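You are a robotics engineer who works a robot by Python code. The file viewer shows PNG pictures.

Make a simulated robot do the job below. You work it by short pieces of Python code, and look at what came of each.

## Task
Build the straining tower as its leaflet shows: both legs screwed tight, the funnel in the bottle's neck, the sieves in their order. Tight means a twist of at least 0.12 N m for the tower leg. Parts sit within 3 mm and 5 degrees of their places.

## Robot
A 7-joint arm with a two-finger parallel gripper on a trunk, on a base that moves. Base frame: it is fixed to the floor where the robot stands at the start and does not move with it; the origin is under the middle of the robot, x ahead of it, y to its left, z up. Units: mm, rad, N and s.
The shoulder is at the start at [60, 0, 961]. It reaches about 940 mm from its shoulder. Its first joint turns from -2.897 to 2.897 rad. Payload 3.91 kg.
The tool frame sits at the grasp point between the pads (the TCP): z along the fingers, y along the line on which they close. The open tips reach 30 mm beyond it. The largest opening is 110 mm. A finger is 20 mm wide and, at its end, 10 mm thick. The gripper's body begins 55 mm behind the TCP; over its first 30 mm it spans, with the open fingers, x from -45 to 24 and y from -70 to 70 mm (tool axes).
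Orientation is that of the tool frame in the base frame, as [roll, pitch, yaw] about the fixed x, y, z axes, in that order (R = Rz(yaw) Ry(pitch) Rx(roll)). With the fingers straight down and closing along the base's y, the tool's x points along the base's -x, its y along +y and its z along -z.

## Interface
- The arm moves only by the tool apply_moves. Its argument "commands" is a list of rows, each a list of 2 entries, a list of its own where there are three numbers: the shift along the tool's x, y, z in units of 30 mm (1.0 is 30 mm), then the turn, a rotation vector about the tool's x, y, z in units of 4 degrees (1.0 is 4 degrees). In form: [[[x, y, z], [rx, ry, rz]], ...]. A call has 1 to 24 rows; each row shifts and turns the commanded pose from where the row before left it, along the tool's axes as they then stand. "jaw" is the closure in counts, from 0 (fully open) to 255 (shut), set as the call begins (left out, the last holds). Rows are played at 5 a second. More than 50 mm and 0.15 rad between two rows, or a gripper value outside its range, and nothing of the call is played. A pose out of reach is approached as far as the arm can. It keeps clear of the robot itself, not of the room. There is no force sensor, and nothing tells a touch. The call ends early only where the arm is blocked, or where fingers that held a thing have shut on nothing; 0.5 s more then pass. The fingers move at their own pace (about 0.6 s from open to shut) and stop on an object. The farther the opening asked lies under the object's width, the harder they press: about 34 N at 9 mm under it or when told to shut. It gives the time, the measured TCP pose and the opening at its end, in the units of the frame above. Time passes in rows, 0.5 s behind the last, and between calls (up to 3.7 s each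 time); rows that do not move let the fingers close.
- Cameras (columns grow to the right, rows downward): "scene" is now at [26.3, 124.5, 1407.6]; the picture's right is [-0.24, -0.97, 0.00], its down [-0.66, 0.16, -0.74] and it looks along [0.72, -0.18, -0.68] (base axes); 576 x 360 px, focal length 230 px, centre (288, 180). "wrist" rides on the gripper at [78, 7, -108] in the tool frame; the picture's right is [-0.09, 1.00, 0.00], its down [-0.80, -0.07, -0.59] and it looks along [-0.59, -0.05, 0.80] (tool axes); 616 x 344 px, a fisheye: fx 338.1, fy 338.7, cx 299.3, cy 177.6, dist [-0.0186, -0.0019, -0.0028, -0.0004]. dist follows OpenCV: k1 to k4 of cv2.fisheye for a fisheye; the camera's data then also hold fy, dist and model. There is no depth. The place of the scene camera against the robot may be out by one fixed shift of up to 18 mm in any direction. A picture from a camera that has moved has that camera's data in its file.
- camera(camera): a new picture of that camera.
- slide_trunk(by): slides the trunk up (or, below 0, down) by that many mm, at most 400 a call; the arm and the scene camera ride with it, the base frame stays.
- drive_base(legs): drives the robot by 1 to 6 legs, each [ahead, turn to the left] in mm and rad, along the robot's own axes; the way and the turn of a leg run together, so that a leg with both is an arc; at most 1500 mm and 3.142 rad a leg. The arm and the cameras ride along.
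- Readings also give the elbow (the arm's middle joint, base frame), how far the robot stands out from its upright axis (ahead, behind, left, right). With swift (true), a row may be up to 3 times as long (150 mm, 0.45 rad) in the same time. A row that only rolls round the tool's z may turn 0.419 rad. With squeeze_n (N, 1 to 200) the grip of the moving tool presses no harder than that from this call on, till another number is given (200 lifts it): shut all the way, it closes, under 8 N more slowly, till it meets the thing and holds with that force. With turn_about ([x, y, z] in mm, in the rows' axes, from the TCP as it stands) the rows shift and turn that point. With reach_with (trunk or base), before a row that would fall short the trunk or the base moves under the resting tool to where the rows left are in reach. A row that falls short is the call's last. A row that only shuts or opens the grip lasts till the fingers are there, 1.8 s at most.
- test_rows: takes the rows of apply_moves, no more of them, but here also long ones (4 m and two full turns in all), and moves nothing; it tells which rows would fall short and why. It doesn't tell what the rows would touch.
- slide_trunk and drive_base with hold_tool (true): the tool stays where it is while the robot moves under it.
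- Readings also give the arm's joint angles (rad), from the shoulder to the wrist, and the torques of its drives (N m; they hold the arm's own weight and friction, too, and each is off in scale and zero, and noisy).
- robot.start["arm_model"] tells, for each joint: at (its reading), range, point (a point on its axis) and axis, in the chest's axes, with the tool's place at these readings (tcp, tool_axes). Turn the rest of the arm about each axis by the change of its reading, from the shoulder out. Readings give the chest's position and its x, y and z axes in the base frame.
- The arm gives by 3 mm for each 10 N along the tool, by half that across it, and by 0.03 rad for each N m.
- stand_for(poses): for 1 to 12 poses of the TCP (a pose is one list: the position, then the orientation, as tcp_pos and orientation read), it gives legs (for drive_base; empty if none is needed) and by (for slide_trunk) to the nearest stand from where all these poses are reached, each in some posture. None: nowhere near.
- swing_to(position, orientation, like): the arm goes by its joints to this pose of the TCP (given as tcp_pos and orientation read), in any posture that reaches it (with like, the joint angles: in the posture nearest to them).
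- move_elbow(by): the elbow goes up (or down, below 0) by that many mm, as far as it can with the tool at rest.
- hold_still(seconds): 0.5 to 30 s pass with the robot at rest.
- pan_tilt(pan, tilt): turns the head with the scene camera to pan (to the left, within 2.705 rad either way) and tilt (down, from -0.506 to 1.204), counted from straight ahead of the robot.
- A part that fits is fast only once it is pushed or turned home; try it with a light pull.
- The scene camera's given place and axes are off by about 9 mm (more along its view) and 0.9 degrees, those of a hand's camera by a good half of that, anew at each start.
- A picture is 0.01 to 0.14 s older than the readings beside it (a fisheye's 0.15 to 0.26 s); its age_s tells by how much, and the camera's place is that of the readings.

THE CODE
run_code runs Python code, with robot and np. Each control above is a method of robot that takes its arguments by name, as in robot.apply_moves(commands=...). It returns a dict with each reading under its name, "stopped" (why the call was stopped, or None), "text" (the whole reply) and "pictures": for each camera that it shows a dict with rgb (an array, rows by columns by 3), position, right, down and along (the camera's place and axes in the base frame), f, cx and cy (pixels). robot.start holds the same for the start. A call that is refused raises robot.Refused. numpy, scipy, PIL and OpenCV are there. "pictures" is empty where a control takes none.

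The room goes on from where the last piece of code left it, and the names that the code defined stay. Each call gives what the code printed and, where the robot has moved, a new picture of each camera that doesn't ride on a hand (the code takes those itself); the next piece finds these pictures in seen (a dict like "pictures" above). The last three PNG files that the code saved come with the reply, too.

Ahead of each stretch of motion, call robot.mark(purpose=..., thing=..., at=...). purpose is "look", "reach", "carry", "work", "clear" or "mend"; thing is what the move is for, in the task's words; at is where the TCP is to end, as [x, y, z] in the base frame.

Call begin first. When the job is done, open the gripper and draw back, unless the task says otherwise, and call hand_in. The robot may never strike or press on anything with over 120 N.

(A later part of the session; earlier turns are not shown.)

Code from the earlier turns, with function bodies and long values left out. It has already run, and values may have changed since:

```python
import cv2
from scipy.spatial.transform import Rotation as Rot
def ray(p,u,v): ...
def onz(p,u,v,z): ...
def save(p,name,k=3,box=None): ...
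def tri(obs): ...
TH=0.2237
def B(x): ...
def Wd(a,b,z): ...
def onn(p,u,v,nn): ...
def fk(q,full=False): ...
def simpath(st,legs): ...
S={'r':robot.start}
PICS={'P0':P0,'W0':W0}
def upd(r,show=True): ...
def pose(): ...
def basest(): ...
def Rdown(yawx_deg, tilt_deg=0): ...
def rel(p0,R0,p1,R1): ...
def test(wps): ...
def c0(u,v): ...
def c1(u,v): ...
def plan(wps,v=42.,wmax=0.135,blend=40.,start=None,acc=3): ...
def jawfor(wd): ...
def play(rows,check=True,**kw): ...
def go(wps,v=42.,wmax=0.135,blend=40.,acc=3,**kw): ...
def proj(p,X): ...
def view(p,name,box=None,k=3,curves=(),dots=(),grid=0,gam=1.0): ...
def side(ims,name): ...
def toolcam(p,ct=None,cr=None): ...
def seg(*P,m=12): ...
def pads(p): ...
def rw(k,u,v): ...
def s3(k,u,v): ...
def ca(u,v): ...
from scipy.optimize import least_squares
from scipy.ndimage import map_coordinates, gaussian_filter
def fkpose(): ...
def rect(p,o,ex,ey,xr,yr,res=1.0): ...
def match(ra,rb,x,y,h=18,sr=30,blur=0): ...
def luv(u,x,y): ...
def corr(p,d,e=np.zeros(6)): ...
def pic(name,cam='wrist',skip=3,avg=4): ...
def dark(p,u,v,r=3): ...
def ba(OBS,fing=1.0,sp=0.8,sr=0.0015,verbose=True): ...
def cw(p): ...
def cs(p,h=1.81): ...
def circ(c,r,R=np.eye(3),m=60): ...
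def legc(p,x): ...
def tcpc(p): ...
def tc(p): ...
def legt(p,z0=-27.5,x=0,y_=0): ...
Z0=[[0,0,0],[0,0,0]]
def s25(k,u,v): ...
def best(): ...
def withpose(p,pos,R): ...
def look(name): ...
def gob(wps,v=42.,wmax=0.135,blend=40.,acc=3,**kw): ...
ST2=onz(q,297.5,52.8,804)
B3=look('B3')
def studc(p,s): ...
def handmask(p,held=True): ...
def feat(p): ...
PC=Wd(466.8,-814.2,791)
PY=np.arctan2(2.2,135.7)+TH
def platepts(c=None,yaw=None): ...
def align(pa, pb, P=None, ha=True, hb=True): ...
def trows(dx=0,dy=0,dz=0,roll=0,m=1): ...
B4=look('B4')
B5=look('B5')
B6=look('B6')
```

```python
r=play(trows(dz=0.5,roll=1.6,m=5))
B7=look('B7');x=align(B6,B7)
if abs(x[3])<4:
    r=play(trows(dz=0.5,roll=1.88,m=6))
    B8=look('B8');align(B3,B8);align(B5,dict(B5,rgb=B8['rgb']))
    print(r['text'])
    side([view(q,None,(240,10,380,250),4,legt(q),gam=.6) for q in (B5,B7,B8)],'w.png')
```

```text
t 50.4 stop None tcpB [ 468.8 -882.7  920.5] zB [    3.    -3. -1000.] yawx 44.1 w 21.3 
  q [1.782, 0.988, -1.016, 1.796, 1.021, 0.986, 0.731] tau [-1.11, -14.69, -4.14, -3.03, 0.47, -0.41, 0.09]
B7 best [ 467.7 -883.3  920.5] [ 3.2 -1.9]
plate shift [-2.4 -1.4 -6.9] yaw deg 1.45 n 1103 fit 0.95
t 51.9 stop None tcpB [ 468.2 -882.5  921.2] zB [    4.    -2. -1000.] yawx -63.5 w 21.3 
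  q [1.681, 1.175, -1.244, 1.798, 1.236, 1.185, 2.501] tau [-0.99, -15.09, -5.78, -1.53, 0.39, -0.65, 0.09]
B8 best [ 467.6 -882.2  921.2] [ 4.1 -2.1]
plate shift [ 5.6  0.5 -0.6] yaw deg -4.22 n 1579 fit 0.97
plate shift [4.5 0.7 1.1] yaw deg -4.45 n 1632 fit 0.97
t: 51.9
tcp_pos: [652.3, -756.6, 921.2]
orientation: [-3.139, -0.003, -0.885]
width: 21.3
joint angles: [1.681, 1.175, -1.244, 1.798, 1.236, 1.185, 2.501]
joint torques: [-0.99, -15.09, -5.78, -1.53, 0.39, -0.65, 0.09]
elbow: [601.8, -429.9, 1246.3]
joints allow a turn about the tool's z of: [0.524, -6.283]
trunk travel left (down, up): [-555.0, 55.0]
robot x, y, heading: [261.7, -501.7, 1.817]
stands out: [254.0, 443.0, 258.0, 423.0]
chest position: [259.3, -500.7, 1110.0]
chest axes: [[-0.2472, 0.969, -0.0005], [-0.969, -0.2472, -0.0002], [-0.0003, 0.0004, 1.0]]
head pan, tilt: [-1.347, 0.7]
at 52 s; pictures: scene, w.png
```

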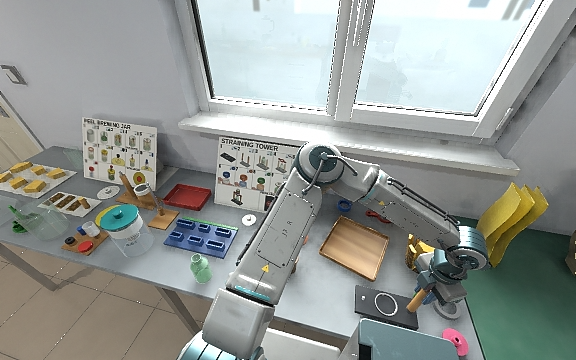

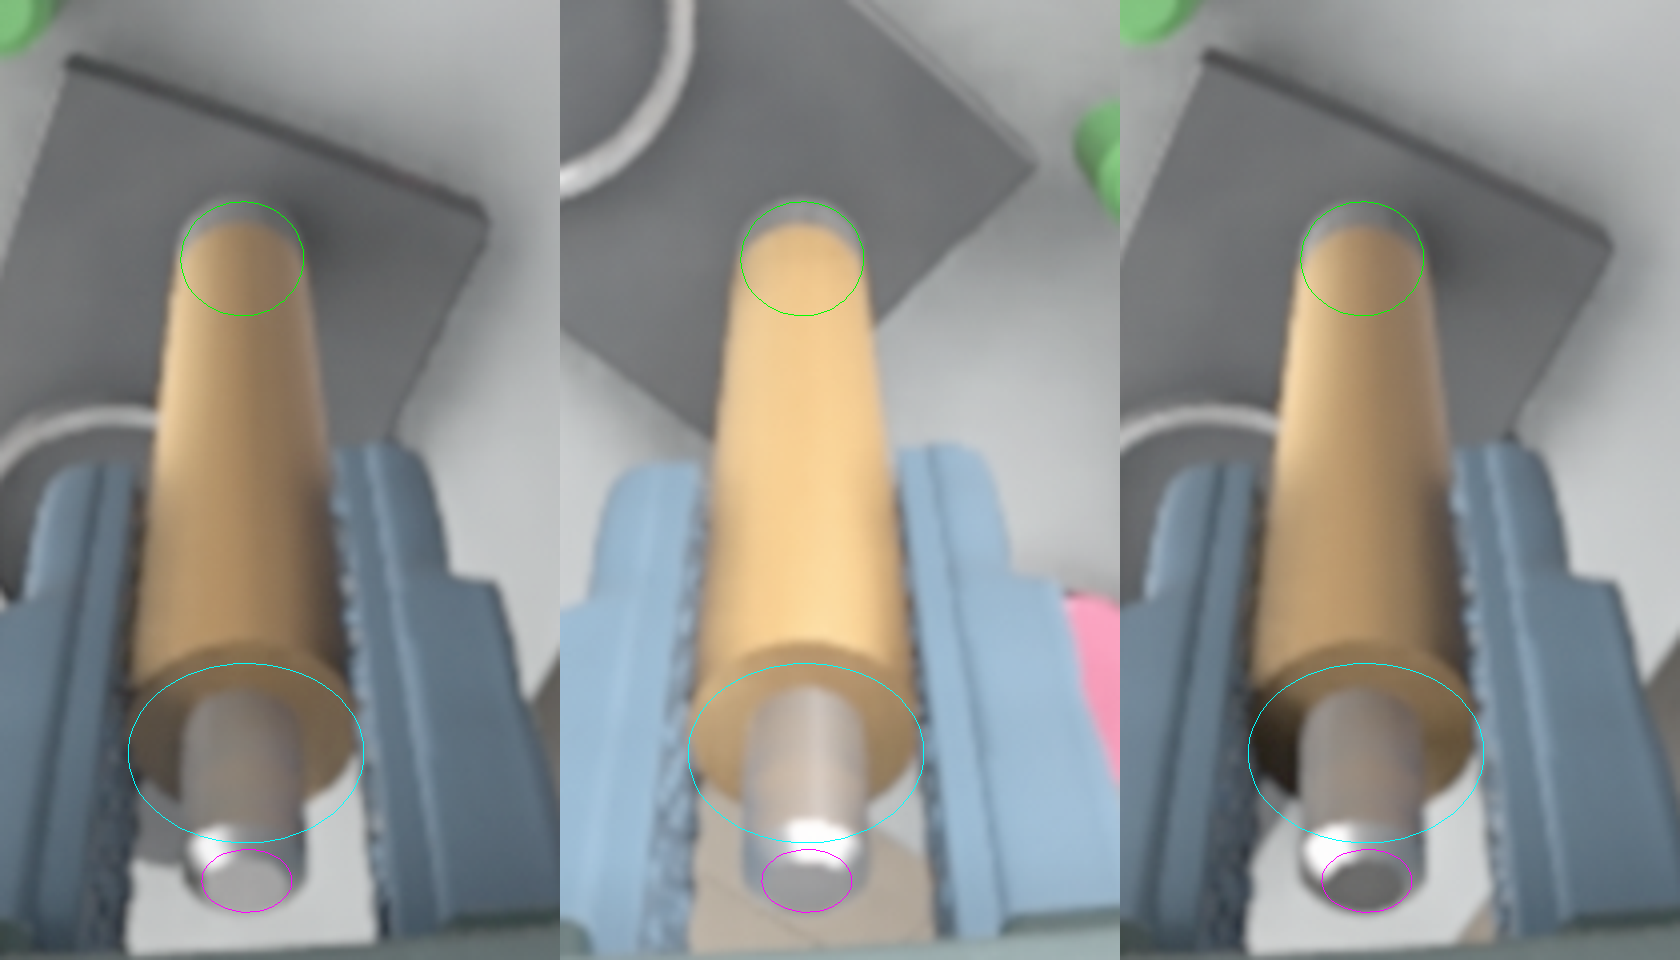

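```python
PICS['P8']=seen['scene']
r=play(trows(roll=0.15,m=1))
B9=look('B9');
def align(pa,pb,P=None,ha=True,hb=True,piv=None,yaws=(0,),quiet=False):
    P=platepts() if P is None else P;c=P.mean(0) if piv is None else np.r_[piv[:2],791];bst=None;Fa=feat(pa);Fb=feat(pb)
    for y0 in yaws:
        ok=np.ones(len(P),bool)
        for p,h,yy in((pa,ha,0),(pb,hb,y0)):
            uv=proj(p,c+Rot.from_euler('z',yy,degrees=True).apply(P-c));mk=cv2.dilate(handmask(p,h),np.ones((9,9),np.uint8))
            ok&=(uv[:,0]>6)&(uv[:,0]<609)&(uv[:,1]>6)&(uv[:,1]<337)&(map_coordinates(mk,uv.T[::-1],order=0,cval=1)==0)
        Q=P[ok];fa=map_coordinates(Fa,proj(pa,Q).T[::-1],order=1)
        def res(x): return map_coordinates(Fb,proj(pb,c+Rot.from_euler('z',x[3]/100).apply(Q-c)+x[:3]).T[::-1],order=1)-fa*(1+.3*np.tanh(x[4]/3))
        s=least_squares(res,np.array([.5,.5,.5,np.radians(y0)*100+.5,.5]),loss='soft_l1',f_scale=.03,x_scale=1.0,jac='3-point')
        ft=1-s.fun.var()/fa.var()
        if bst is None or ft>bst[0]: bst=(ft,s.x,len(Q))
    ft,x,m=bst
    if not quiet: print('plate shift',B(x[:3]),'yaw deg',round(np.degrees(x[3]/100),2),'n',m,'fit',round(ft,2))
    return x
for q in (B5,B8,B9): align(B3,q,piv=ST2,yaws=(0,-4,-8,-12))
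side([view(q,None,(240,10,380,250),4,legt(q),gam=.6) for q in (B8,B9)],'w.png')
```

```text
t 52.6 stop None tcpB [ 468.3 -882.5  921.2] zB [    4.    -1. -1000.] yawx -72.3 w 21.3 
  q [1.674, 1.199, -1.267, 1.796, 1.257, 1.211, 2.644] tau [-0.35, -16.63, -5.03, -1.37, 0.15, -0.51, 0.02]
B9 best [ 467.6 -881.8  920.4] [ 3.8 -0.4]
plate shift [ 0.8  0.6 -0.8] yaw deg -0.12 n 1632 fit 0.96
plate shift [0.6 0.4 0.1] yaw deg -4.17 n 1749 fit 0.97
plate shift [ 0.6  0.8 -0.4] yaw deg -0.98 n 1434 fit 0.95
at 53 s; pictures: scene, w.png
```

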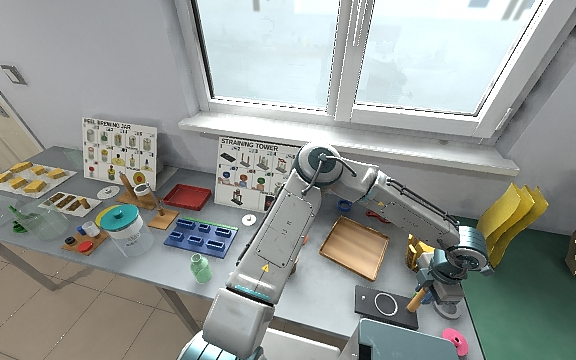

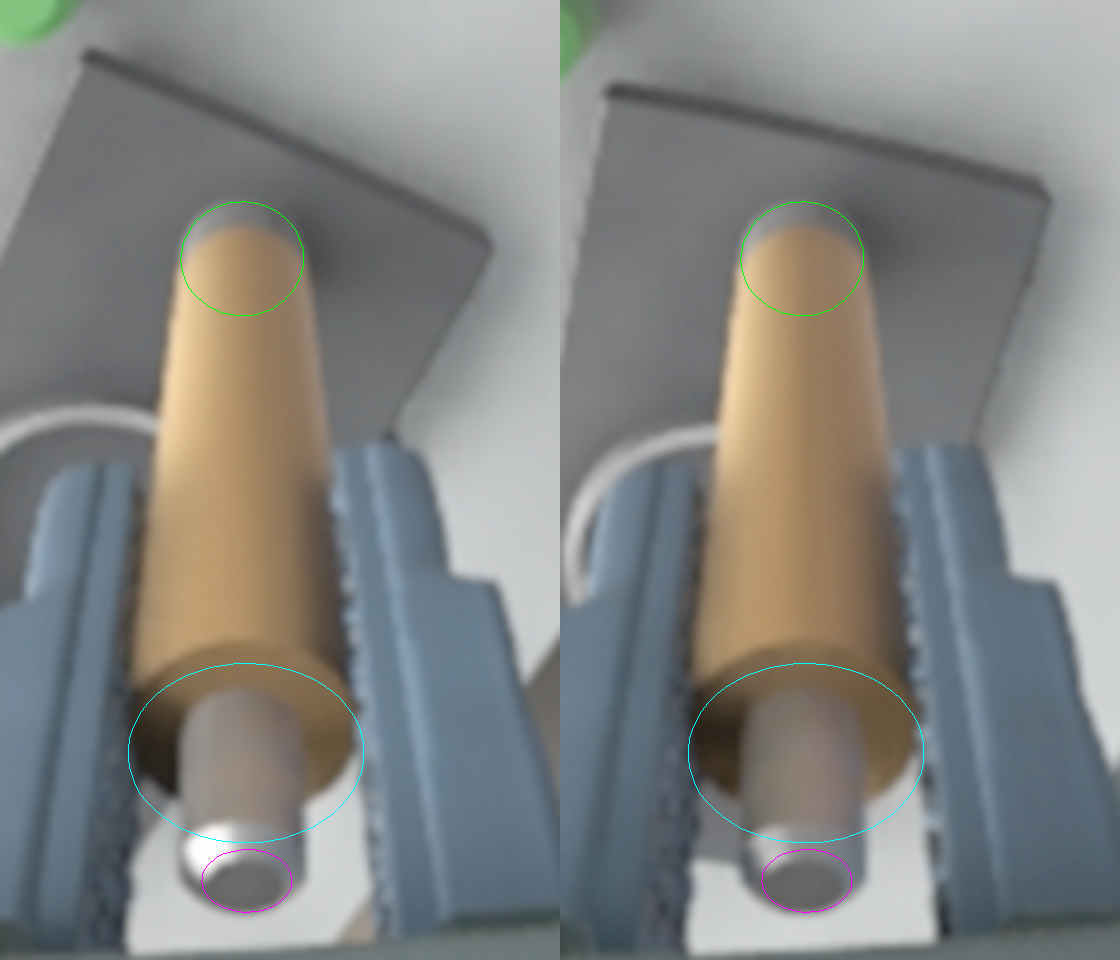

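```python
Ba=look('Ba');print(Ba['age_s']);align(B3,Ba,piv=ST2);align(B9,dict(B9,rgb=Ba['rgb']),piv=ST2)
r=upd(robot.hold_still(seconds=0.5))
Bb=look('Bb');print(Bb['age_s']);align(B3,Bb,piv=ST2);align(B9,dict(B9,rgb=Bb['rgb']),piv=ST2)
```

```text
Ba best [ 467.6 -881.8  920.4] [ 3.8 -0.4]
0.198
plate shift [ 0.6  0.8 -0.4] yaw deg -0.98 n 1434 fit 0.95
plate shift [ 0.  0. -0.] yaw deg 0.01 n 1434 fit 1.0
t 53.1 stop None tcpB [ 468.3 -882.5  921.2] zB [    4.    -1. -1000.] yawx -72.3 w 21.3 
  q [1.674, 1.201, -1.269, 1.796, 1.258, 1.213, 2.644] tau [-0.47, -15.29, -5.7, -1.43, 0.19, -0.4, 0.06]
Bb best [ 467.6 -881.8  920.4] [ 3.5 -0.4]
0.206
plate shift [ 0.5  0.7 -0.3] yaw deg -0.16 n 1434 fit 0.96
plate shift [ 0.  -0.1  0. ] yaw deg 0.85 n 1434 fit 0.97
at 53 s; pictures: scene
```

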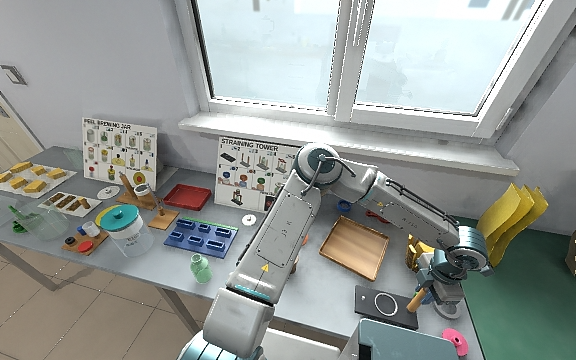

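```python
def look(name,wait=True):
    if wait: upd(robot.hold_still(seconds=0.5),show=False)
    p=pic(name,skip=0);pos,R=best();p['bp'],p['bR']=pos,R;q=withpose(p,pos,R)
    print(name,'best',B(pos),B(R[:,2])[:2]*1000,'tau',S['r']['joint torques']);return q
def quick():
    p=pic('tmp',skip=0,avg=1);pos,R=best();return withpose(p,pos,R)
REFS={}
def stroke(total,dz,piv,refs,nseg=5):
    for i in range(nseg):
        r=play(trows(dz=dz/nseg,roll=total/nseg,m=int(np.ceil(total/nseg/.418))))
        q=quick();ref=max(refs,key=lambda a:a['right']@q['right'])
        x=align(ref,q,piv=piv,yaws=(0,-4,-10,-20,-35,-50))
        if np.degrees(x[3]/100)<-8: print('plate turned');return False
    return True
r=play([Z0],jaw=jawfor(33))
r=play(trows(roll=-6.25,m=15))
r=play([Z0],jaw=255,squeeze_n=5)
C0=look('C0');align(Bb,C0,piv=ST2)
stroke(6.25,2.0,ST2,[Bb,B6,B7])
C1=look('C1');align(Bb,C1,piv=ST2)
side([view(q,None,(240,10,380,250),4,legt(q),gam=.6) for q in (Bb,C0,C1)],'w.png')
```

```text
t 53.7 stop None tcpB [ 469.  -881.3  916.2] zB [    4.    -1. -1000.] yawx -72.3 w 33.3 
  q [1.674, 1.204, -1.264, 1.798, 1.265, 1.208, 2.641] tau [-0.83, -18.51, -8.18, -2.34, 0.13, -0.09, 0.01]
t 57.2 stop None tcpB [ 469.7 -884.   917.3] zB [    1.    -1. -1000.] yawx -74.0 w 33.3 
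  q [2.398, 0.702, -0.099, 1.792, 0.105, 0.653, -2.81] tau [-1.75, -18.86, -0.1, -5.38, 0.13, -0.06, 0.02]
t 58.4 stop None tcpB [ 469.3 -882.2  917.1] zB [    1.    -1. -1000.] yawx -74.0 w 21.9 
  q [2.4, 0.7, -0.099, 1.796, 0.105, 0.651, -2.81] tau [-1.63, -18.88, 0.44, -5.96, 0.21, -0.32, 0.01]
C0 best [ 468.3 -881.6  916.8] [-1.   0.4] tau [-1.75, -18.97, 0.32, -5.78, 0.2, -0.26, 0.02]
plate shift [0.7 0.4 0.2] yaw deg -0.04 n 1384 fit 0.97
t 60.0 stop None tcpB [ 469.2 -882.3  916.9] zB [    4.     2. -1000.] yawx -146.1 w 21.9 
  q [2.164, 0.74, -0.419, 1.796, 0.449, 0.7, -1.829] tau [-1.75, -18.3, -1.96, -5.61, 0.09, -0.32, 0.01]
plate shift [-1.3  0.7  4.3] yaw deg -2.94 n 1018 fit 0.87
t 61.0 stop None tcpB [ 469.  -882.1  917.1] zB [    3.     0. -1000.] yawx 142.2 w 21.3 
  q [1.97, 0.826, -0.696, 1.798, 0.726, 0.791, -0.787] tau [-1.96, -17.15, -4.07, -4.22, 0.25, -0.32, 0.06]
plate shift [ 0.4 -0.4  0.9] yaw deg -1.0 n 2566 fit 0.98
t 62.0 stop None tcpB [ 469.2 -882.1  917. ] zB [    2.    -1. -1000.] yawx 70.7 w 21.3 
  q [1.815, 0.955, -0.948, 1.798, 0.97, 0.935, 0.298] tau [-1.65, -18.14, -6.54, -3.96, 0.26, -0.21, 0.02]
plate shift [0.4 0.4 1.9] yaw deg 0.09 n 2120 fit 0.94
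t 63.0 stop None tcpB [ 469.3 -882.2  916.9] zB [    3.    -1. -1000.] yawx -0.9 w 21.5 
  q [1.726, 1.089, -1.131, 1.796, 1.145, 1.082, 1.45] tau [-0.78, -17.92, -6.21, -2.29, 0.33, -0.23, 0.07]
plate shift [0.1 0.3 2.7] yaw deg -0.0 n 2715 fit 0.9
t 63.9 stop None tcpB [ 469.2 -882.5  916.6] zB [    4.    -1. -1000.] yawx -72.7 w 21.5 
  q [1.674, 1.21, -1.267, 1.798, 1.269, 1.21, 2.644] tau [-1.63, -17.57, -8.05, -2.94, 0.41, -0.15, 0.04]
plate shift [ 0.3  0.5 -0.7] yaw deg -6.18 n 1351 fit 0.97
C1 best [ 468.  -882.7  915.3] [ 2.2 -1.6] tau [-1.31, -17.8, -7.5, -2.1, 0.35, -0.18, -0.07]
plate shift [ 0.3 -0.6 -0.3] yaw deg -0.04 n 1329 fit 0.96
at 64 s; pictures: scene, w.png
```

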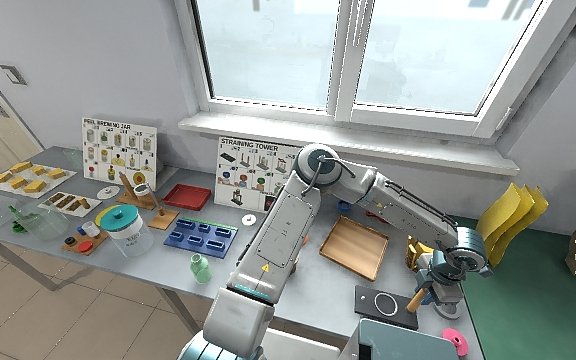

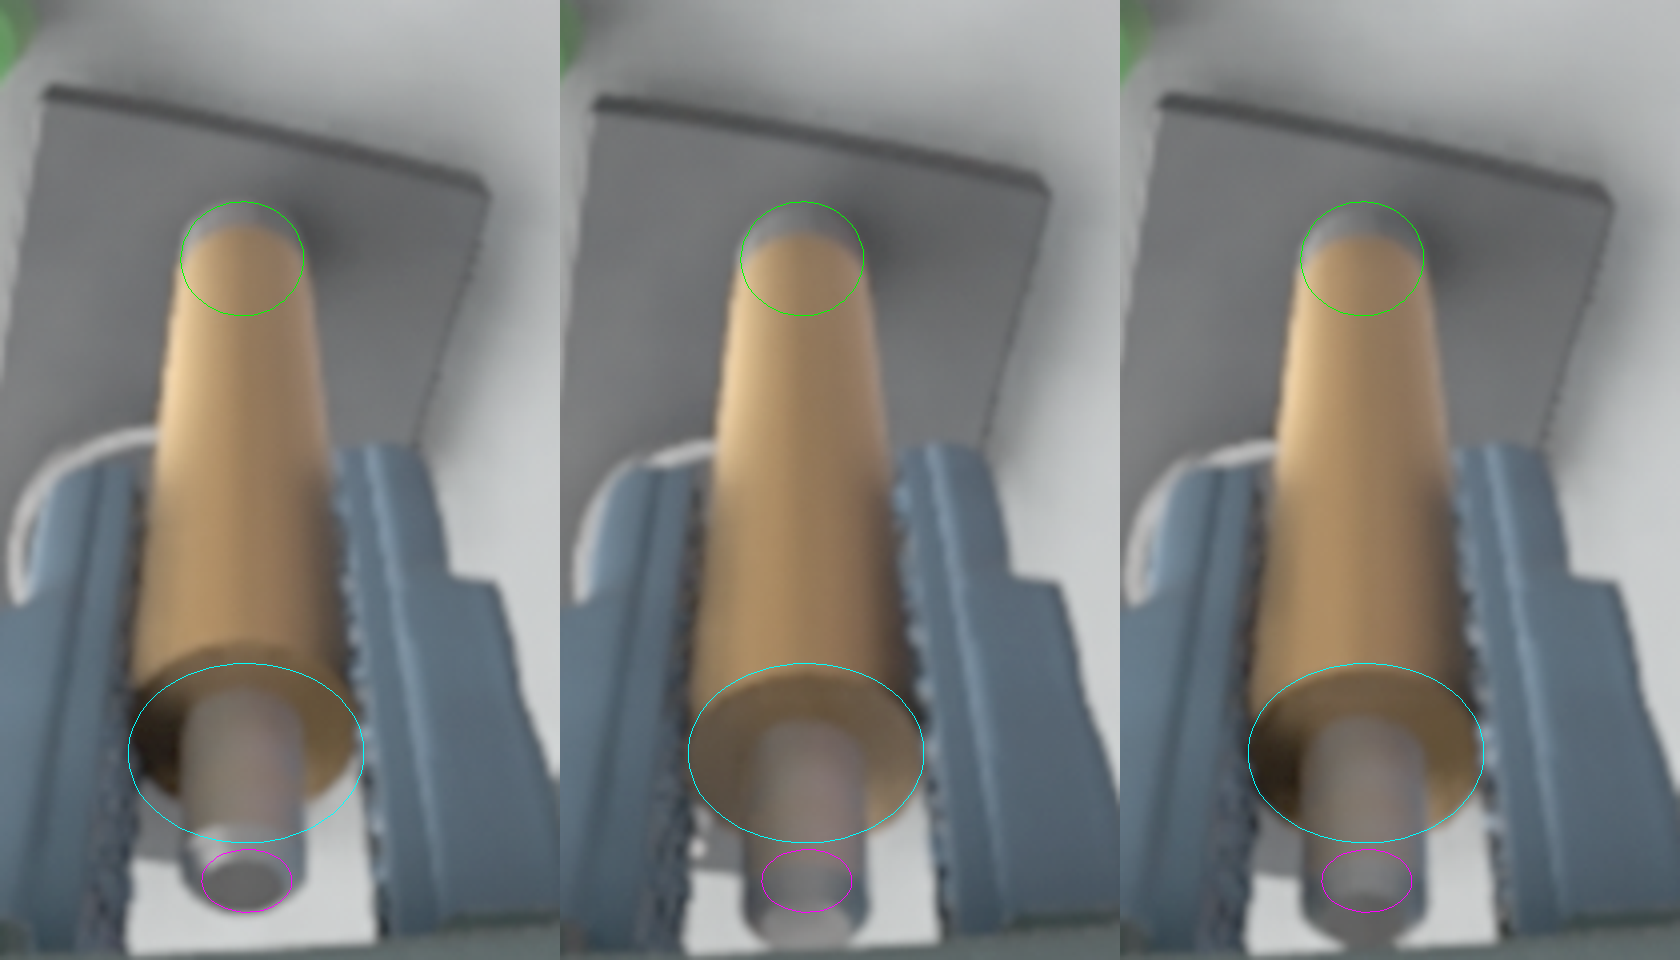

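```python
def legtop(q):
    # height of the wooden shoulder from its near edge in the wrist picture
    a=q['rgb'].astype(float)[:,292:309].mean(1);s=np.log(a[:,0]+5)-np.log(a[:,2]+5);g=np.gradient(gaussian_filter(s,.8))
    v=170+np.argmin(g[170:215]);v=v+(g[v-1]-g[v+1])/(2*(g[v-1]+g[v+1]-2*g[v]))
    o,d=ray(tc(q),300,v);z=(o+d*(5.3-o[0])/d[0])[2];return round(float(v),2),round(float(z),2),round(float(q['bp'][2]-z),2)
print([legtop(q) for q in (B5,B6,B7,Bb,C0,C1)])
def regrip(back=6.25,f=5):
    play([Z0],jaw=jawfor(33));play(trows(roll=-back,m=int(np.ceil(back/.418))));return play([Z0],jaw=255,squeeze_n=f)
regrip()
stroke(6.25,1.5,ST2,[Bb,B6,B7])
C2=look('C2');align(Bb,C2,piv=ST2);print(legtop(C2))
side([view(q,None,(240,10,380,250),4,legt(q),gam=.6) for q in (C1,C2)],'w.png')
```

```text
[(182.2, -8.08, 929.98), (181.91, -7.9, 929.02), (181.55, -7.68, 928.14), (182.18, -8.06, 928.51), (189.88, -12.59, 929.43), (189.01, -12.09, 927.37)]
t 65.0 stop None tcpB [ 469.1 -881.9  915.3] zB [    2.    -1. -1000.] yawx -72.3 w 33.5 
  q [1.674, 1.211, -1.265, 1.798, 1.271, 1.208, 2.644] tau [-1.46, -18.74, -7.59, -1.64, 0.13, -0.2, 0.04]
t 68.5 stop None tcpB [ 469.3 -881.5  915.1] zB [   -1.     2. -1000.] yawx -74.1 w 33.5 
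  q [2.393, 0.702, -0.108, 1.796, 0.117, 0.651, -2.82] tau [-1.34, -19.23, 0.38, -4.99, 0.2, -0.17, 0.0]
t 70.1 stop None tcpB [ 469.2 -881.3  915.6] zB [   -1.     2. -1000.] yawx -74.1 w 21.4 
  q [2.393, 0.702, -0.11, 1.796, 0.117, 0.653, -2.82] tau [-1.48, -18.78, -0.09, -5.54, 0.08, -0.15, -0.01]
t 71.2 stop None tcpB [ 469.4 -881.3  915.2] zB [    1.     2. -1000.] yawx -146.3 w 21.6 
  q [2.154, 0.745, -0.431, 1.794, 0.457, 0.703, -1.833] tau [-2.43, -18.11, -1.24, -5.1, 0.52, -0.3, 0.02]
plate shift [-1.2  0.4  3.7] yaw deg -3.53 n 975 fit 0.86
t 72.2 stop None tcpB [ 469.4 -881.5  915. ] zB [   -2.    -1. -1000.] yawx 142.3 w 21.6 
  q [1.951, 0.841, -0.726, 1.794, 0.752, 0.808, -0.805] tau [-1.46, -18.2, -3.68, -4.89, 0.2, 0.05, -0.01]
plate shift [0.4 0.3 0.5] yaw deg -1.54 n 2555 fit 0.97
t 73.2 stop None tcpB [ 469.1 -881.6  914.7] zB [    2.     5. -1000.] yawx 70.8 w 21.6 
  q [1.819, 0.96, -0.948, 1.794, 0.974, 0.939, 0.293] tau [-2.24, -16.95, -4.9, -4.06, 0.36, -0.13, 0.1]
plate shift [0.4 1.4 0.9] yaw deg -0.43 n 2157 fit 0.94
t 74.1 stop None tcpB [ 468.7 -881.7  914.4] zB [    5.     2. -1000.] yawx -0.7 w 21.6 
  q [1.721, 1.1, -1.141, 1.798, 1.157, 1.091, 1.44] tau [-1.24, -17.36, -6.18, -3.45, 0.26, -0.12, 0.12]
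plate shift [-0.1  0.3  2.9] yaw deg -5.57 n 2831 fit 0.9
t 75.3 stop None tcpB [ 468.8 -881.7  914.1] zB [    1.     3. -1000.] yawx -72.6 w 21.6 
  q [1.674, 1.216, -1.267, 1.796, 1.274, 1.215, 2.646] tau [-1.41, -19.1, -8.0, -2.78, 0.2, -0.29, 0.01]
plate shift [ 0.6  0.2 -0.7] yaw deg -0.5 n 1378 fit 0.98
C2 best [ 468.2 -881.7  913.6] [0.2 1.8] tau [-1.35, -18.53, -8.05, -2.2, 0.24, -0.19, -0.08]
plate shift [ 0.5  0.1 -0.5] yaw deg -0.01 n 1365 fit 0.98
(189.4, -12.31, 925.89)
at 76 s; pictures: scene, w.png
```

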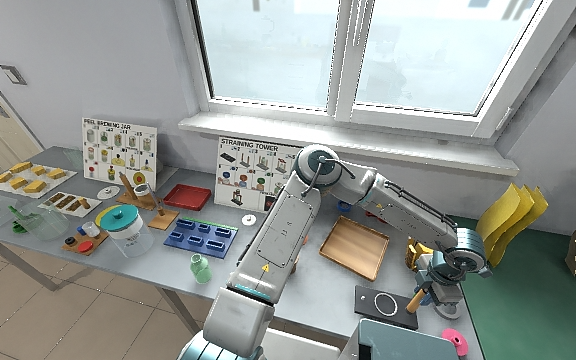

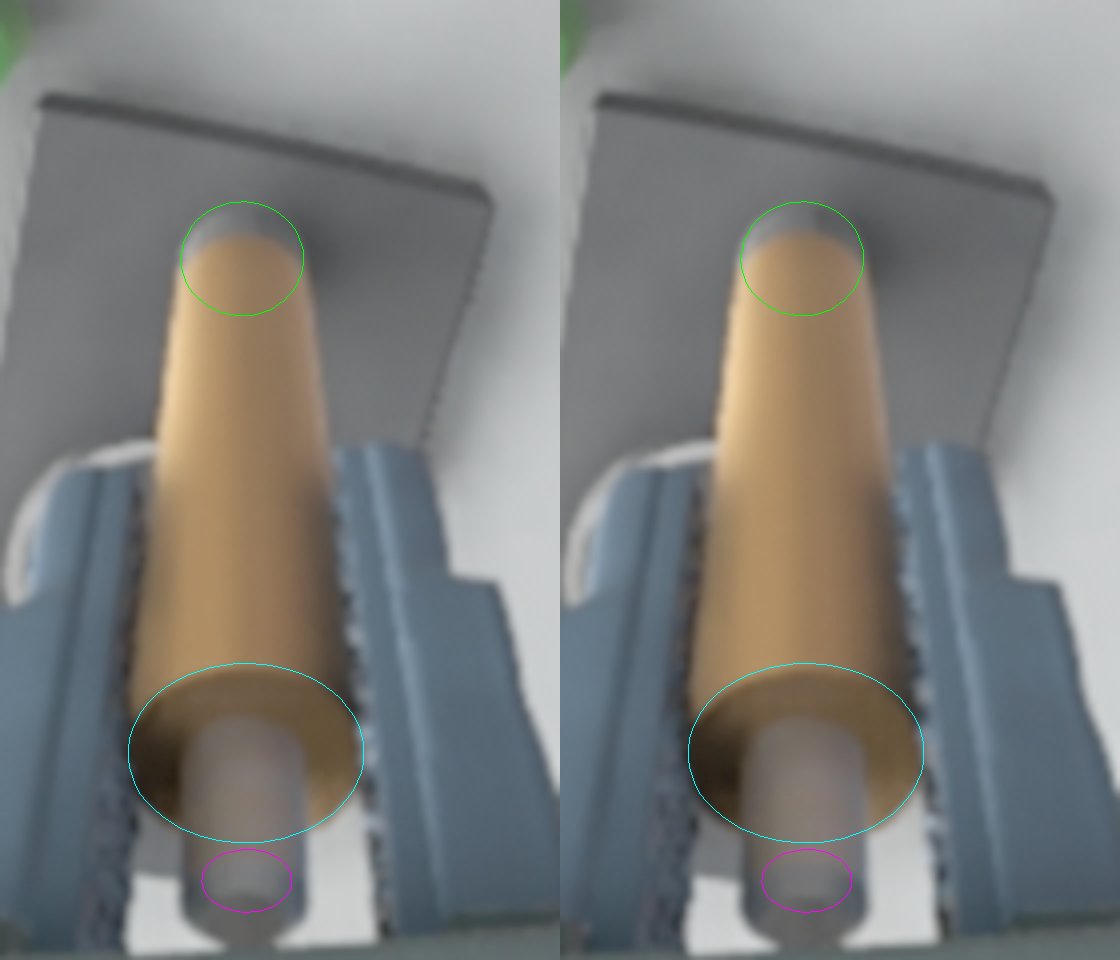

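```python
regrip()
stroke(6.25,1.4,ST2,[Bb,B6,B7])
C3=look('C3');align(Bb,C3,piv=ST2);print(legtop(C3))
side([view(q,None,(240,10,380,250),4,legt(q),gam=.6) for q in (C2,C3)],'w.png')
```

```text
t 76.3 stop None tcpB [ 469.  -881.7  914. ] zB [   -0.     3. -1000.] yawx -72.5 w 33.7 
  q [1.674, 1.218, -1.267, 1.796, 1.274, 1.215, 2.644] tau [-1.4, -18.65, -8.01, -2.42, 0.08, -0.08, -0.05]
t 80.0 stop None tcpB [ 469.  -883.3  913.6] zB [   -1.    -3. -1000.] yawx -74.1 w 33.7 
  q [2.367, 0.705, -0.141, 1.798, 0.147, 0.646, -2.845] tau [-1.24, -19.42, -0.02, -5.98, 0.05, -0.02, 0.01]
t 81.6 stop None tcpB [ 469.5 -883.5  913.5] zB [   -1.    -1. -1000.] yawx -74.0 w 21.6 
  q [2.368, 0.707, -0.14, 1.796, 0.148, 0.648, -2.847] tau [-1.23, -19.29, -0.68, -5.23, 0.15, -0.18, -0.01]
t 82.7 stop None tcpB [ 469.1 -883.4  913.3] zB [    2.    -1. -1000.] yawx -146.1 w 21.6 
  q [2.155, 0.75, -0.431, 1.796, 0.463, 0.698, -1.84] tau [-1.77, -18.36, -2.44, -5.79, 0.21, -0.28, 0.0]
plate shift [-1.1  0.2  3.6] yaw deg -2.4 n 941 fit 0.85
t 83.7 stop None tcpB [ 469.2 -883.1  913.3] zB [   -0.    -2. -1000.] yawx 142.3 w 21.7 
  q [1.95, 0.846, -0.728, 1.798, 0.766, 0.801, -0.815] tau [-1.39, -18.26, -4.69, -5.32, 0.24, -0.15, -0.01]
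plate shift [ 0.4 -0.9  0.1] yaw deg -0.88 n 2547 fit 0.98
t 84.6 stop None tcpB [ 469.7 -882.2  912.6] zB [   -1.    -5. -1000.] yawx 70.8 w 21.6 
  q [1.805, 0.974, -0.967, 1.796, 0.993, 0.944, 0.284] tau [-1.6, -17.91, -5.05, -3.53, 0.43, -0.32, -0.06]
plate shift [1.3 0.3 1.1] yaw deg -3.47 n 2023 fit 0.92
t 85.7 stop None tcpB [ 469.9 -882.4  912.4] zB [    0.     1. -1000.] yawx -0.8 w 21.6 
  q [1.719, 1.112, -1.147, 1.796, 1.166, 1.094, 1.44] tau [-1.13, -17.02, -6.85, -3.21, 0.36, -0.14, 0.01]
plate shift [0.3 0.5 2.5] yaw deg -0.79 n 2675 fit 0.88
t 86.7 stop None tcpB [ 469.4 -881.9  912.4] zB [    0.    -3. -1000.] yawx -72.4 w 21.9 
  q [1.67, 1.223, -1.271, 1.799, 1.281, 1.213, 2.639] tau [-1.81, -17.83, -8.08, -2.05, 0.16, -0.42, 0.02]
plate shift [ 0.8  0.1 -0.4] yaw deg -2.68 n 1361 fit 0.97
C3 best [ 468.2 -881.2  912.4] [ 1.1 -2.9] tau [-1.38, -18.5, -7.87, -2.41, 0.25, -0.04, -0.06]
plate shift [ 0.7 -0.  -0.2] yaw deg 0.03 n 1348 fit 0.96
(188.65, -11.88, 924.24)
at 87 s; pictures: scene, w.png
```

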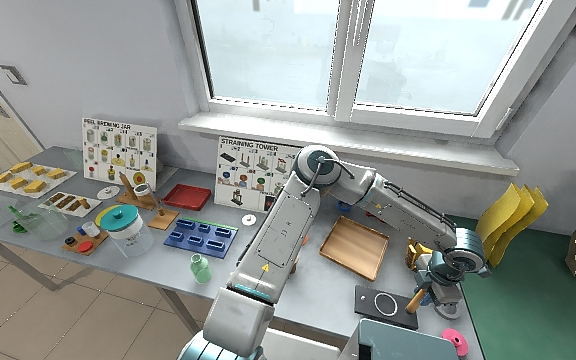

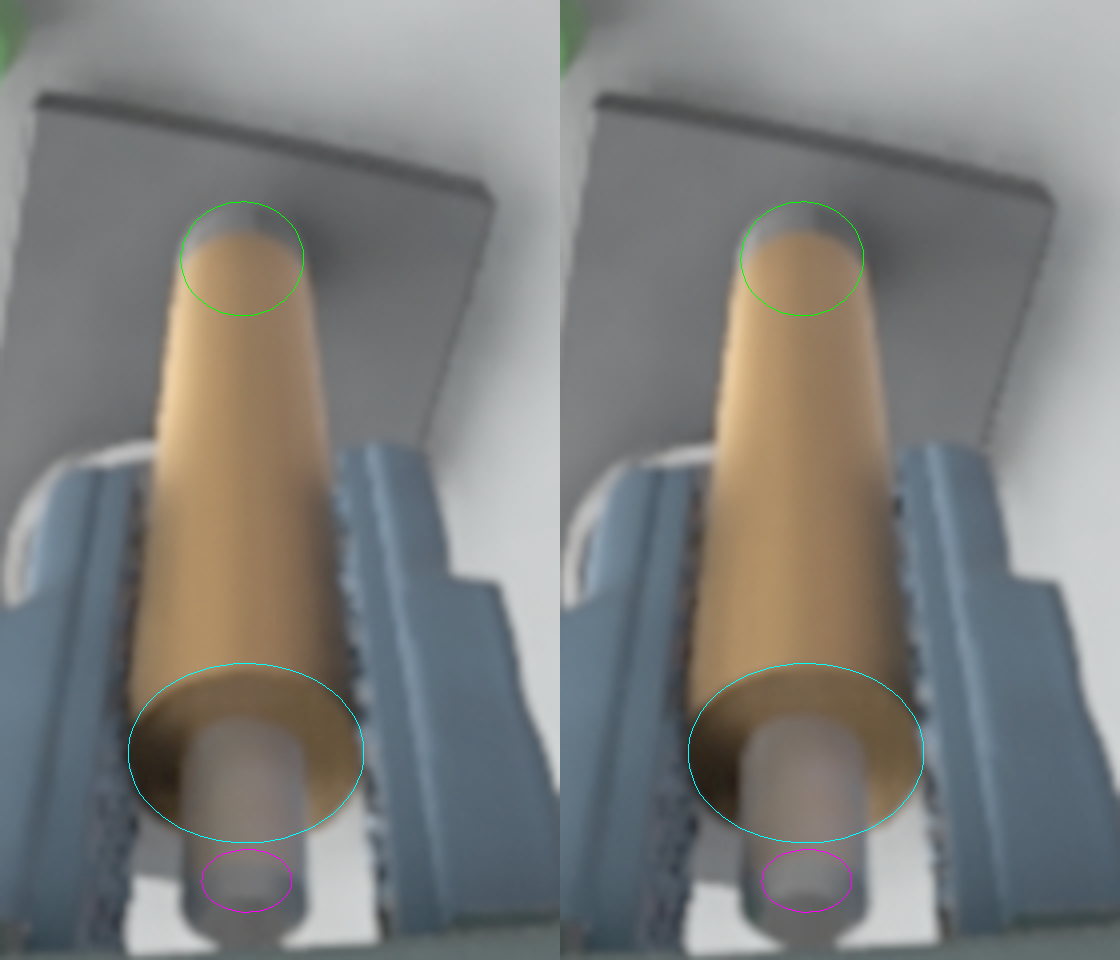

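```python
def stroke(total,dz,piv,refs,nseg=5,tag='s'):
    hi=0;out=[]
    for i in range(nseg):
        r=play(trows(dz=dz/nseg,roll=total/nseg,m=int(np.ceil(total/nseg/.418))))
        q=quick();out.append(q);ref=max(refs,key=lambda a:a['right']@q['right'])
        x=align(ref,q,piv=piv,yaws=(0,-4,-10,-20,-35,-50));print('   top',legtop(q))
        if np.degrees(x[3]/100)<-8: print('plate turned');break
        hi=hi+1 if abs(r['joint torques'][6])>=0.11 else 0
        if hi>=2: print('torque up');break
    return out
regrip()
o5=stroke(6.25,1.2,ST2,[Bb,B6,B7])
C4=look('C4');align(Bb,C4,piv=ST2);print(legtop(C4))
side([view(q,None,(240,10,380,250),4,legt(q),gam=.6) for q in (C3,C4)],'w.png')
```

```text
t 87.7 stop None tcpB [ 469.6 -881.8  912.2] zB [    0.    -3. -1000.] yawx -72.3 w 33.5 
  q [1.67, 1.222, -1.271, 1.799, 1.279, 1.213, 2.639] tau [-1.09, -18.22, -8.22, -1.95, 0.22, -0.18, -0.03]
t 91.3 stop None tcpB [ 468.3 -883.6  910.8] zB [   -1.     4. -1000.] yawx -74.4 w 33.5 
  q [2.368, 0.712, -0.143, 1.792, 0.155, 0.651, -2.848] tau [-1.45, -18.77, -0.55, -5.19, 0.19, -0.11, 0.02]
t 92.5 stop None tcpB [ 468.3 -883.5  910.8] zB [   -1.     4. -1000.] yawx -74.1 w 21.4 
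  q [2.368, 0.712, -0.143, 1.792, 0.155, 0.651, -2.852] tau [-1.13, -19.57, -0.03, -4.42, 0.08, -0.33, 0.01]
t 93.6 stop None tcpB [ 468.1 -883.3  910.3] zB [    3.     4. -1000.] yawx -146.1 w 21.8 
  q [2.138, 0.757, -0.456, 1.796, 0.49, 0.705, -1.861] tau [-1.27, -19.77, -2.34, -5.43, 0.28, -0.5, 0.02]
plate shift [-1.5  0.4  2.6] yaw deg -2.97 n 930 fit 0.85
Traceback (most recent call last):
  File "code38", line 13, in <module>
    o5=stroke(6.25,1.2,ST2,[Bb,B6,B7])
  File "code38", line 7, in stroke
    x=align(ref,q,piv=piv,yaws=(0,-4,-10,-20,-35,-50));print('   top',legtop(q))
                                                                      ~~~~~~^^^
  File "code36", line 6, in legtop
    o,d=ray(tc(q),300,v);z=(o+d*(5.3-o[0])/d[0])[2];return round(float(v),2),round(float(z),2),round(float(q['bp'][2]-z),2)
                                                                                                           ~^^^^^^
KeyError: 'bp'
at 94 s; pictures: scene
```

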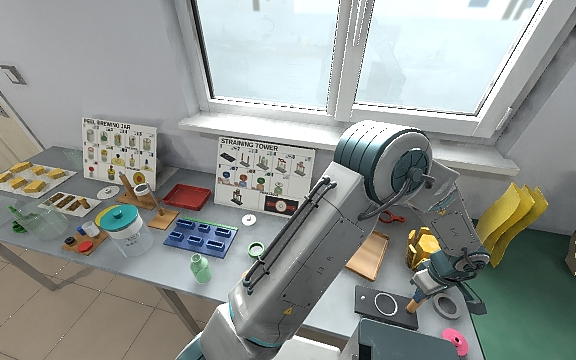

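```python
def quick():
    p=pic('tmp',skip=0,avg=3);pos,R=best();p['bp'],p['bR']=pos,R;return withpose(p,pos,R)
print(legtop(quick()))
o5=stroke(5.0,0.96,ST2,[Bb,B6,B7],nseg=4)
C4=look('C4');align(Bb,C4,piv=ST2);print(legtop(C4))
side([view(q,None,(240,10,380,250),4,legt(q),gam=.6) for q in (C3,C4)],'w.png')
```

```text
(191.7, -13.62, 924.52)
t 94.6 stop None tcpB [ 467.6 -882.6  910.9] zB [    2.     1. -1000.] yawx 142.3 w 21.5 
  q [1.946, 0.853, -0.737, 1.796, 0.775, 0.81, -0.824] tau [-1.28, -17.64, -4.73, -3.52, 0.08, -0.44, 0.08]
plate shift [-0.4 -1.3  0.2] yaw deg -1.23 n 2534 fit 0.98
   top (192.48, -14.06, 925.49)
t 95.6 stop None tcpB [ 468.  -882.6  910.4] zB [   -1.    -1. -1000.] yawx 70.7 w 21.8 
  q [1.803, 0.983, -0.97, 1.796, 1.004, 0.949, 0.278] tau [-0.92, -18.0, -6.05, -4.24, 0.14, -0.06, 0.03]
plate shift [-0.2  0.2  0.4] yaw deg -0.11 n 2130 fit 0.94
   top (193.14, -14.43, 924.8)
t 96.6 stop None tcpB [ 468.5 -882.8  912. ] zB [    1.     2. -1000.] yawx -0.8 w 22.2 
  q [1.717, 1.117, -1.152, 1.798, 1.176, 1.1, 1.433] tau [-1.22, -18.41, -7.96, -2.5, 0.11, -0.49, 0.07]
plate shift [-0.1  0.1  4. ] yaw deg -0.27 n 2705 fit 0.88
   top (191.73, -13.63, 924.97)
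t 97.6 stop None tcpB [ 468.8 -883.   911.8] zB [    3.    -1. -1000.] yawx -72.2 w 21.8 
  q [1.67, 1.23, -1.272, 1.798, 1.29, 1.218, 2.632] tau [-0.92, -17.62, -8.48, -1.86, 0.21, -0.41, 0.01]
plate shift [ 0.3 -0.3 -0.1] yaw deg -3.25 n 1315 fit 0.96
   top (193.54, -14.65, 925.77)
C4 best [ 467.7 -882.4  911.1] [ 2.8 -0.9] tau [-0.74, -18.44, -8.47, -2.63, 0.27, -0.18, 0.01]
plate shift [ 0.3 -0.4  0.7] yaw deg 0.09 n 1298 fit 0.95
(193.48, -14.62, 925.73)
at 98 s; pictures: scene, w.png
```

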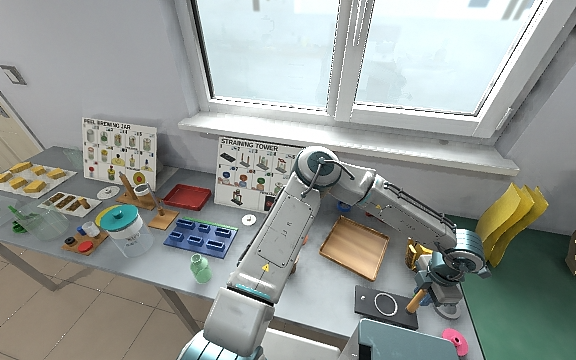

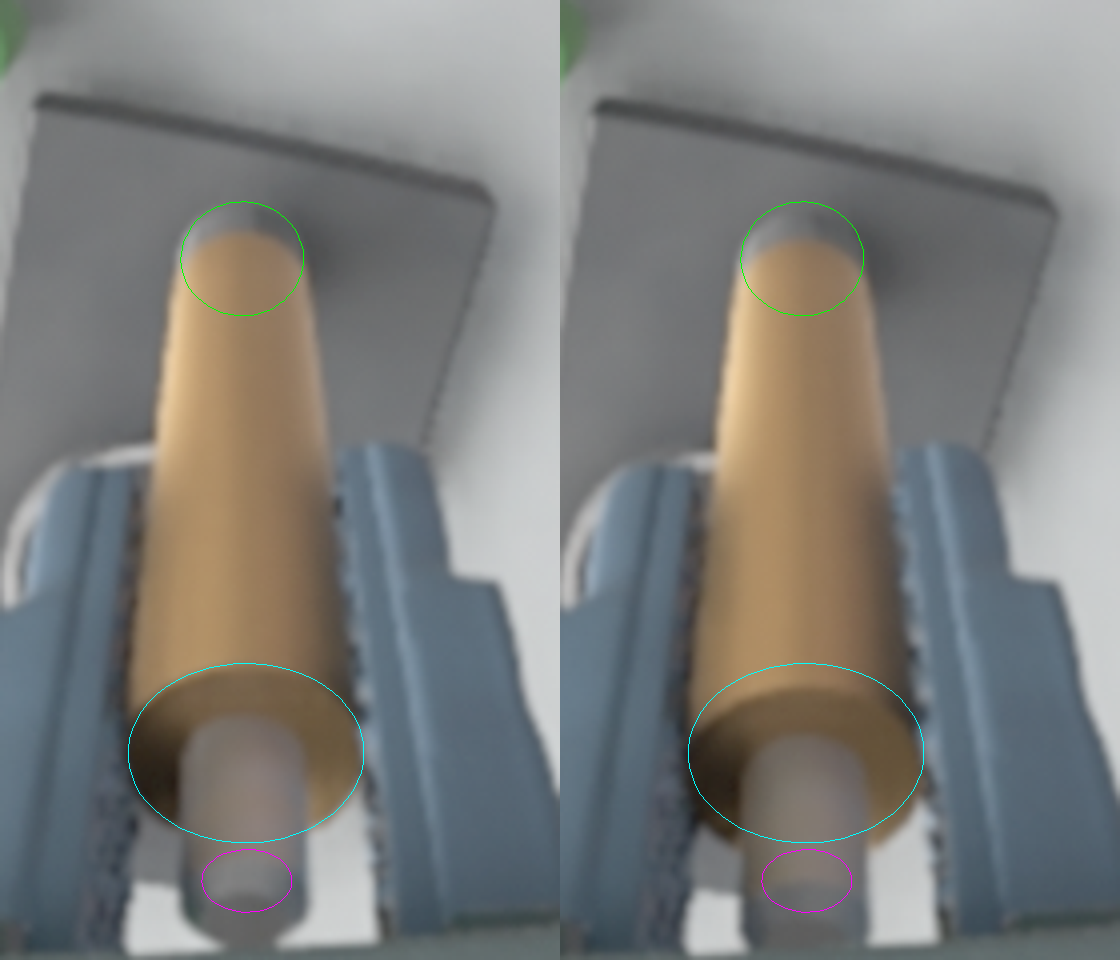

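```python
def hp(q,box=(262,55,340,245),k=5,g=25):
    a=np.log(q['hi'].mean(2)+5);h=gaussian_filter(a,.7)-gaussian_filter(a,2.5)
    return view(dict(q,rgb=np.repeat(np.clip(128+h*g*128,0,255).astype(np.uint8)[...,None],3,2)),None,box,k)
def hiq(q,m=24):
    q['hi']=np.mean([robot.camera(camera='wrist')['pictures']['wrist']['rgb'] for i in range(m)],0);return q
hiq(C4)
r=play([Z0],jaw=255,squeeze_n=15)
r=play(trows(roll=0.42,m=3))
C5=hiq(look('C5'));align(Bb,C5,piv=ST2,yaws=(0,-5,-10,-20));print(legtop(C5))
side([hp(C4),hp(C5),view(C5,None,(240,10,380,250),4,gam=.6)],'w.png')
```

```text
t 98.5 stop None tcpB [ 468.9 -882.9  911.8] zB [    1.    -2. -1000.] yawx -72.2 w 21.3 
  q [1.67, 1.23, -1.272, 1.798, 1.29, 1.218, 2.632] tau [-1.56, -18.73, -8.25, -2.17, 0.15, -0.25, 0.09]
t 99.8 stop None tcpB [ 468.7 -883.   912.2] zB [    3.     7. -1000.] yawx -96.1 w 21.2 
  q [1.632, 1.438, -1.468, 1.794, 1.464, 1.45, 3.002] tau [-0.33, -19.44, -8.89, -0.56, 0.31, -0.3, 0.03]
C5 best [ 468.1 -881.7  911.8] [3.3 6.4] tau [-1.34, -18.1, -8.84, -0.46, 0.14, -0.37, 0.05]
plate shift [-0.3 -0.5  3.4] yaw deg 0.19 n 1212 fit 0.94
(192.91, -14.3, 926.13)
at 100 s; pictures: scene, w.png
```

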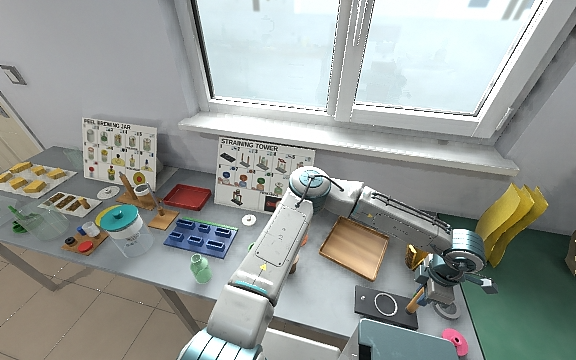

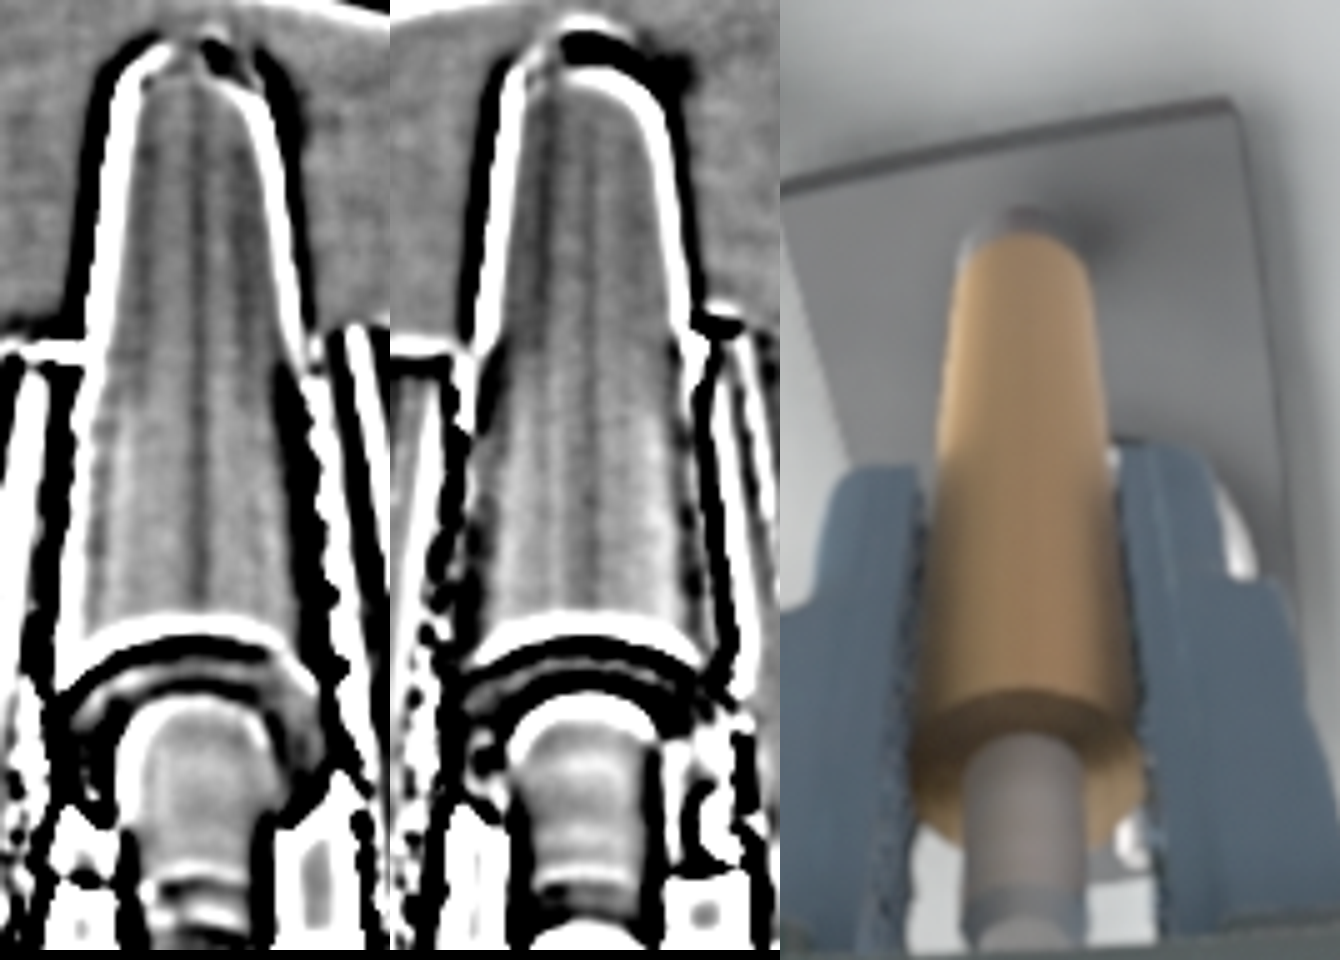

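```python
def shoulder(q,ref,st):
    x=align(ref,q,piv=st,quiet=True);v=legtop(q)[0];o,d=ray(q,300,v);o=o-x[:3]
    e=q['bR'][:,0].copy();e[2]=0;e/=np.linalg.norm(e)
    return round(float((o+d*(5.3-(o-st)@e)/(d@e))[2]),2)
print([shoulder(q,Bb,ST2) for q in (B5,Bb,C0,C1,C2,C3,C4,C5)])
regrip(back=3.3,f=15)
for i in range(4):
    r=play(trows(roll=0.4,m=2))
    q=quick();ref=max([Bb,B6,B7],key=lambda a:a['right']@q['right']);x=align(ref,q,piv=ST2,yaws=(0,-4,-10,-20));print(legtop(q))
    if np.degrees(x[3]/100)<-5 or r['joint torques'][6]>0.2: break
```

```text
[931.38, 929.53, 929.93, 928.34, 927.24, 926.28, 925.83, 924.03]
t 101.0 stop None tcpB [ 469.  -883.1  911.7] zB [   -1.     3. -1000.] yawx -96.1 w 32.9 
  q [1.63, 1.44, -1.47, 1.794, 1.464, 1.445, 3.005] tau [-1.32, -19.19, -8.55, -0.08, 0.19, -0.17, -0.07]
t 103.1 stop None tcpB [ 468.8 -882.6  909.5] zB [    2.     0. -1000.] yawx 92.8 w 32.9 
  q [1.658, 1.283, -1.319, 1.796, 1.335, 1.271, -0.262] tau [-1.79, -19.03, -8.72, -1.09, 0.02, -0.13, 0.05]
t 104.0 stop None tcpB [ 469.1 -882.2  911.1] zB [   -1.    -0. -1000.] yawx 92.8 w 21.6 
  q [1.656, 1.281, -1.321, 1.798, 1.333, 1.271, -0.262] tau [-1.28, -19.28, -8.7, -2.07, 0.27, -0.08, -0.04]
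t 104.9 stop None tcpB [ 469.  -882.7  911.2] zB [    1.    -0. -1000.] yawx 69.8 w 21.7 
  q [1.651, 1.302, -1.342, 1.796, 1.349, 1.293, 0.136] tau [-1.78, -18.66, -8.81, -1.89, 0.4, -0.13, 0.19]
plate shift [0.4 0.1 1.9] yaw deg 0.48 n 2149 fit 0.94
(193.76, -14.77, 925.62)
t 105.6 stop None tcpB [ 469.  -882.4  911.2] zB [   -2.    -2. -1000.] yawx 46.9 w 21.8 
  q [1.646, 1.323, -1.363, 1.796, 1.367, 1.318, 0.532] tau [-2.12, -18.71, -8.66, -2.03, 0.84, -0.15, 0.18]
plate shift [0.2 0.4 0.8] yaw deg -0.22 n 2899 fit 0.98
(193.3, -14.51, 924.78)
t 106.4 stop None tcpB [ 469.5 -882.2  911.2] zB [   -1.    -1. -1000.] yawx 23.9 w 21.7 
  q [1.641, 1.346, -1.382, 1.796, 1.386, 1.339, 0.927] tau [-1.68, -18.89, -8.97, -1.58, 0.25, -0.18, 0.26]
plate shift [0.2 0.6 3.1] yaw deg -0.23 n 3028 fit 0.94
(194.82, -15.36, 926.66)
at 106 s; pictures: scene
```

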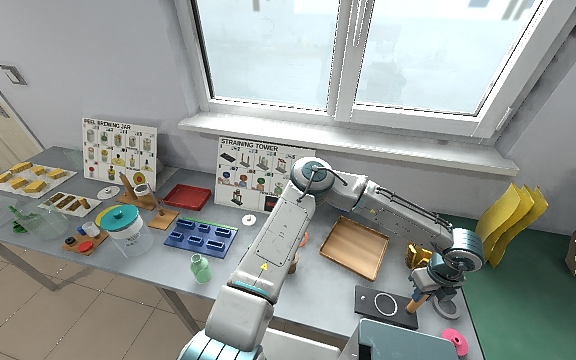

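```python
r=play([Z0]+trows(roll=0.4,m=2),jaw=255,squeeze_n=19)
C6=look('C6');align(B7,C6,piv=ST2,yaws=(0,-4,-10,-20))
view(C6,'w.png',None,2.5,gam=.7)
```

```text
t 107.4 stop None tcpB [ 469.3 -882.4  911.2] zB [   -1.    -2. -1000.] yawx 0.9 w 21.2 
  q [1.637, 1.372, -1.407, 1.794, 1.408, 1.368, 1.321] tau [-0.98, -19.11, -8.81, -0.21, 0.24, -0.43, 0.08]
C6 best [ 468.  -882.3  910.6] [-1.4 -0.5] tau [-0.73, -18.56, -8.61, -0.85, 0.09, -0.16, 0.06]
plate shift [-0.2  0.5  3.7] yaw deg 1.66 n 2780 fit 0.89
at 108 s; pictures: scene, w.png
```

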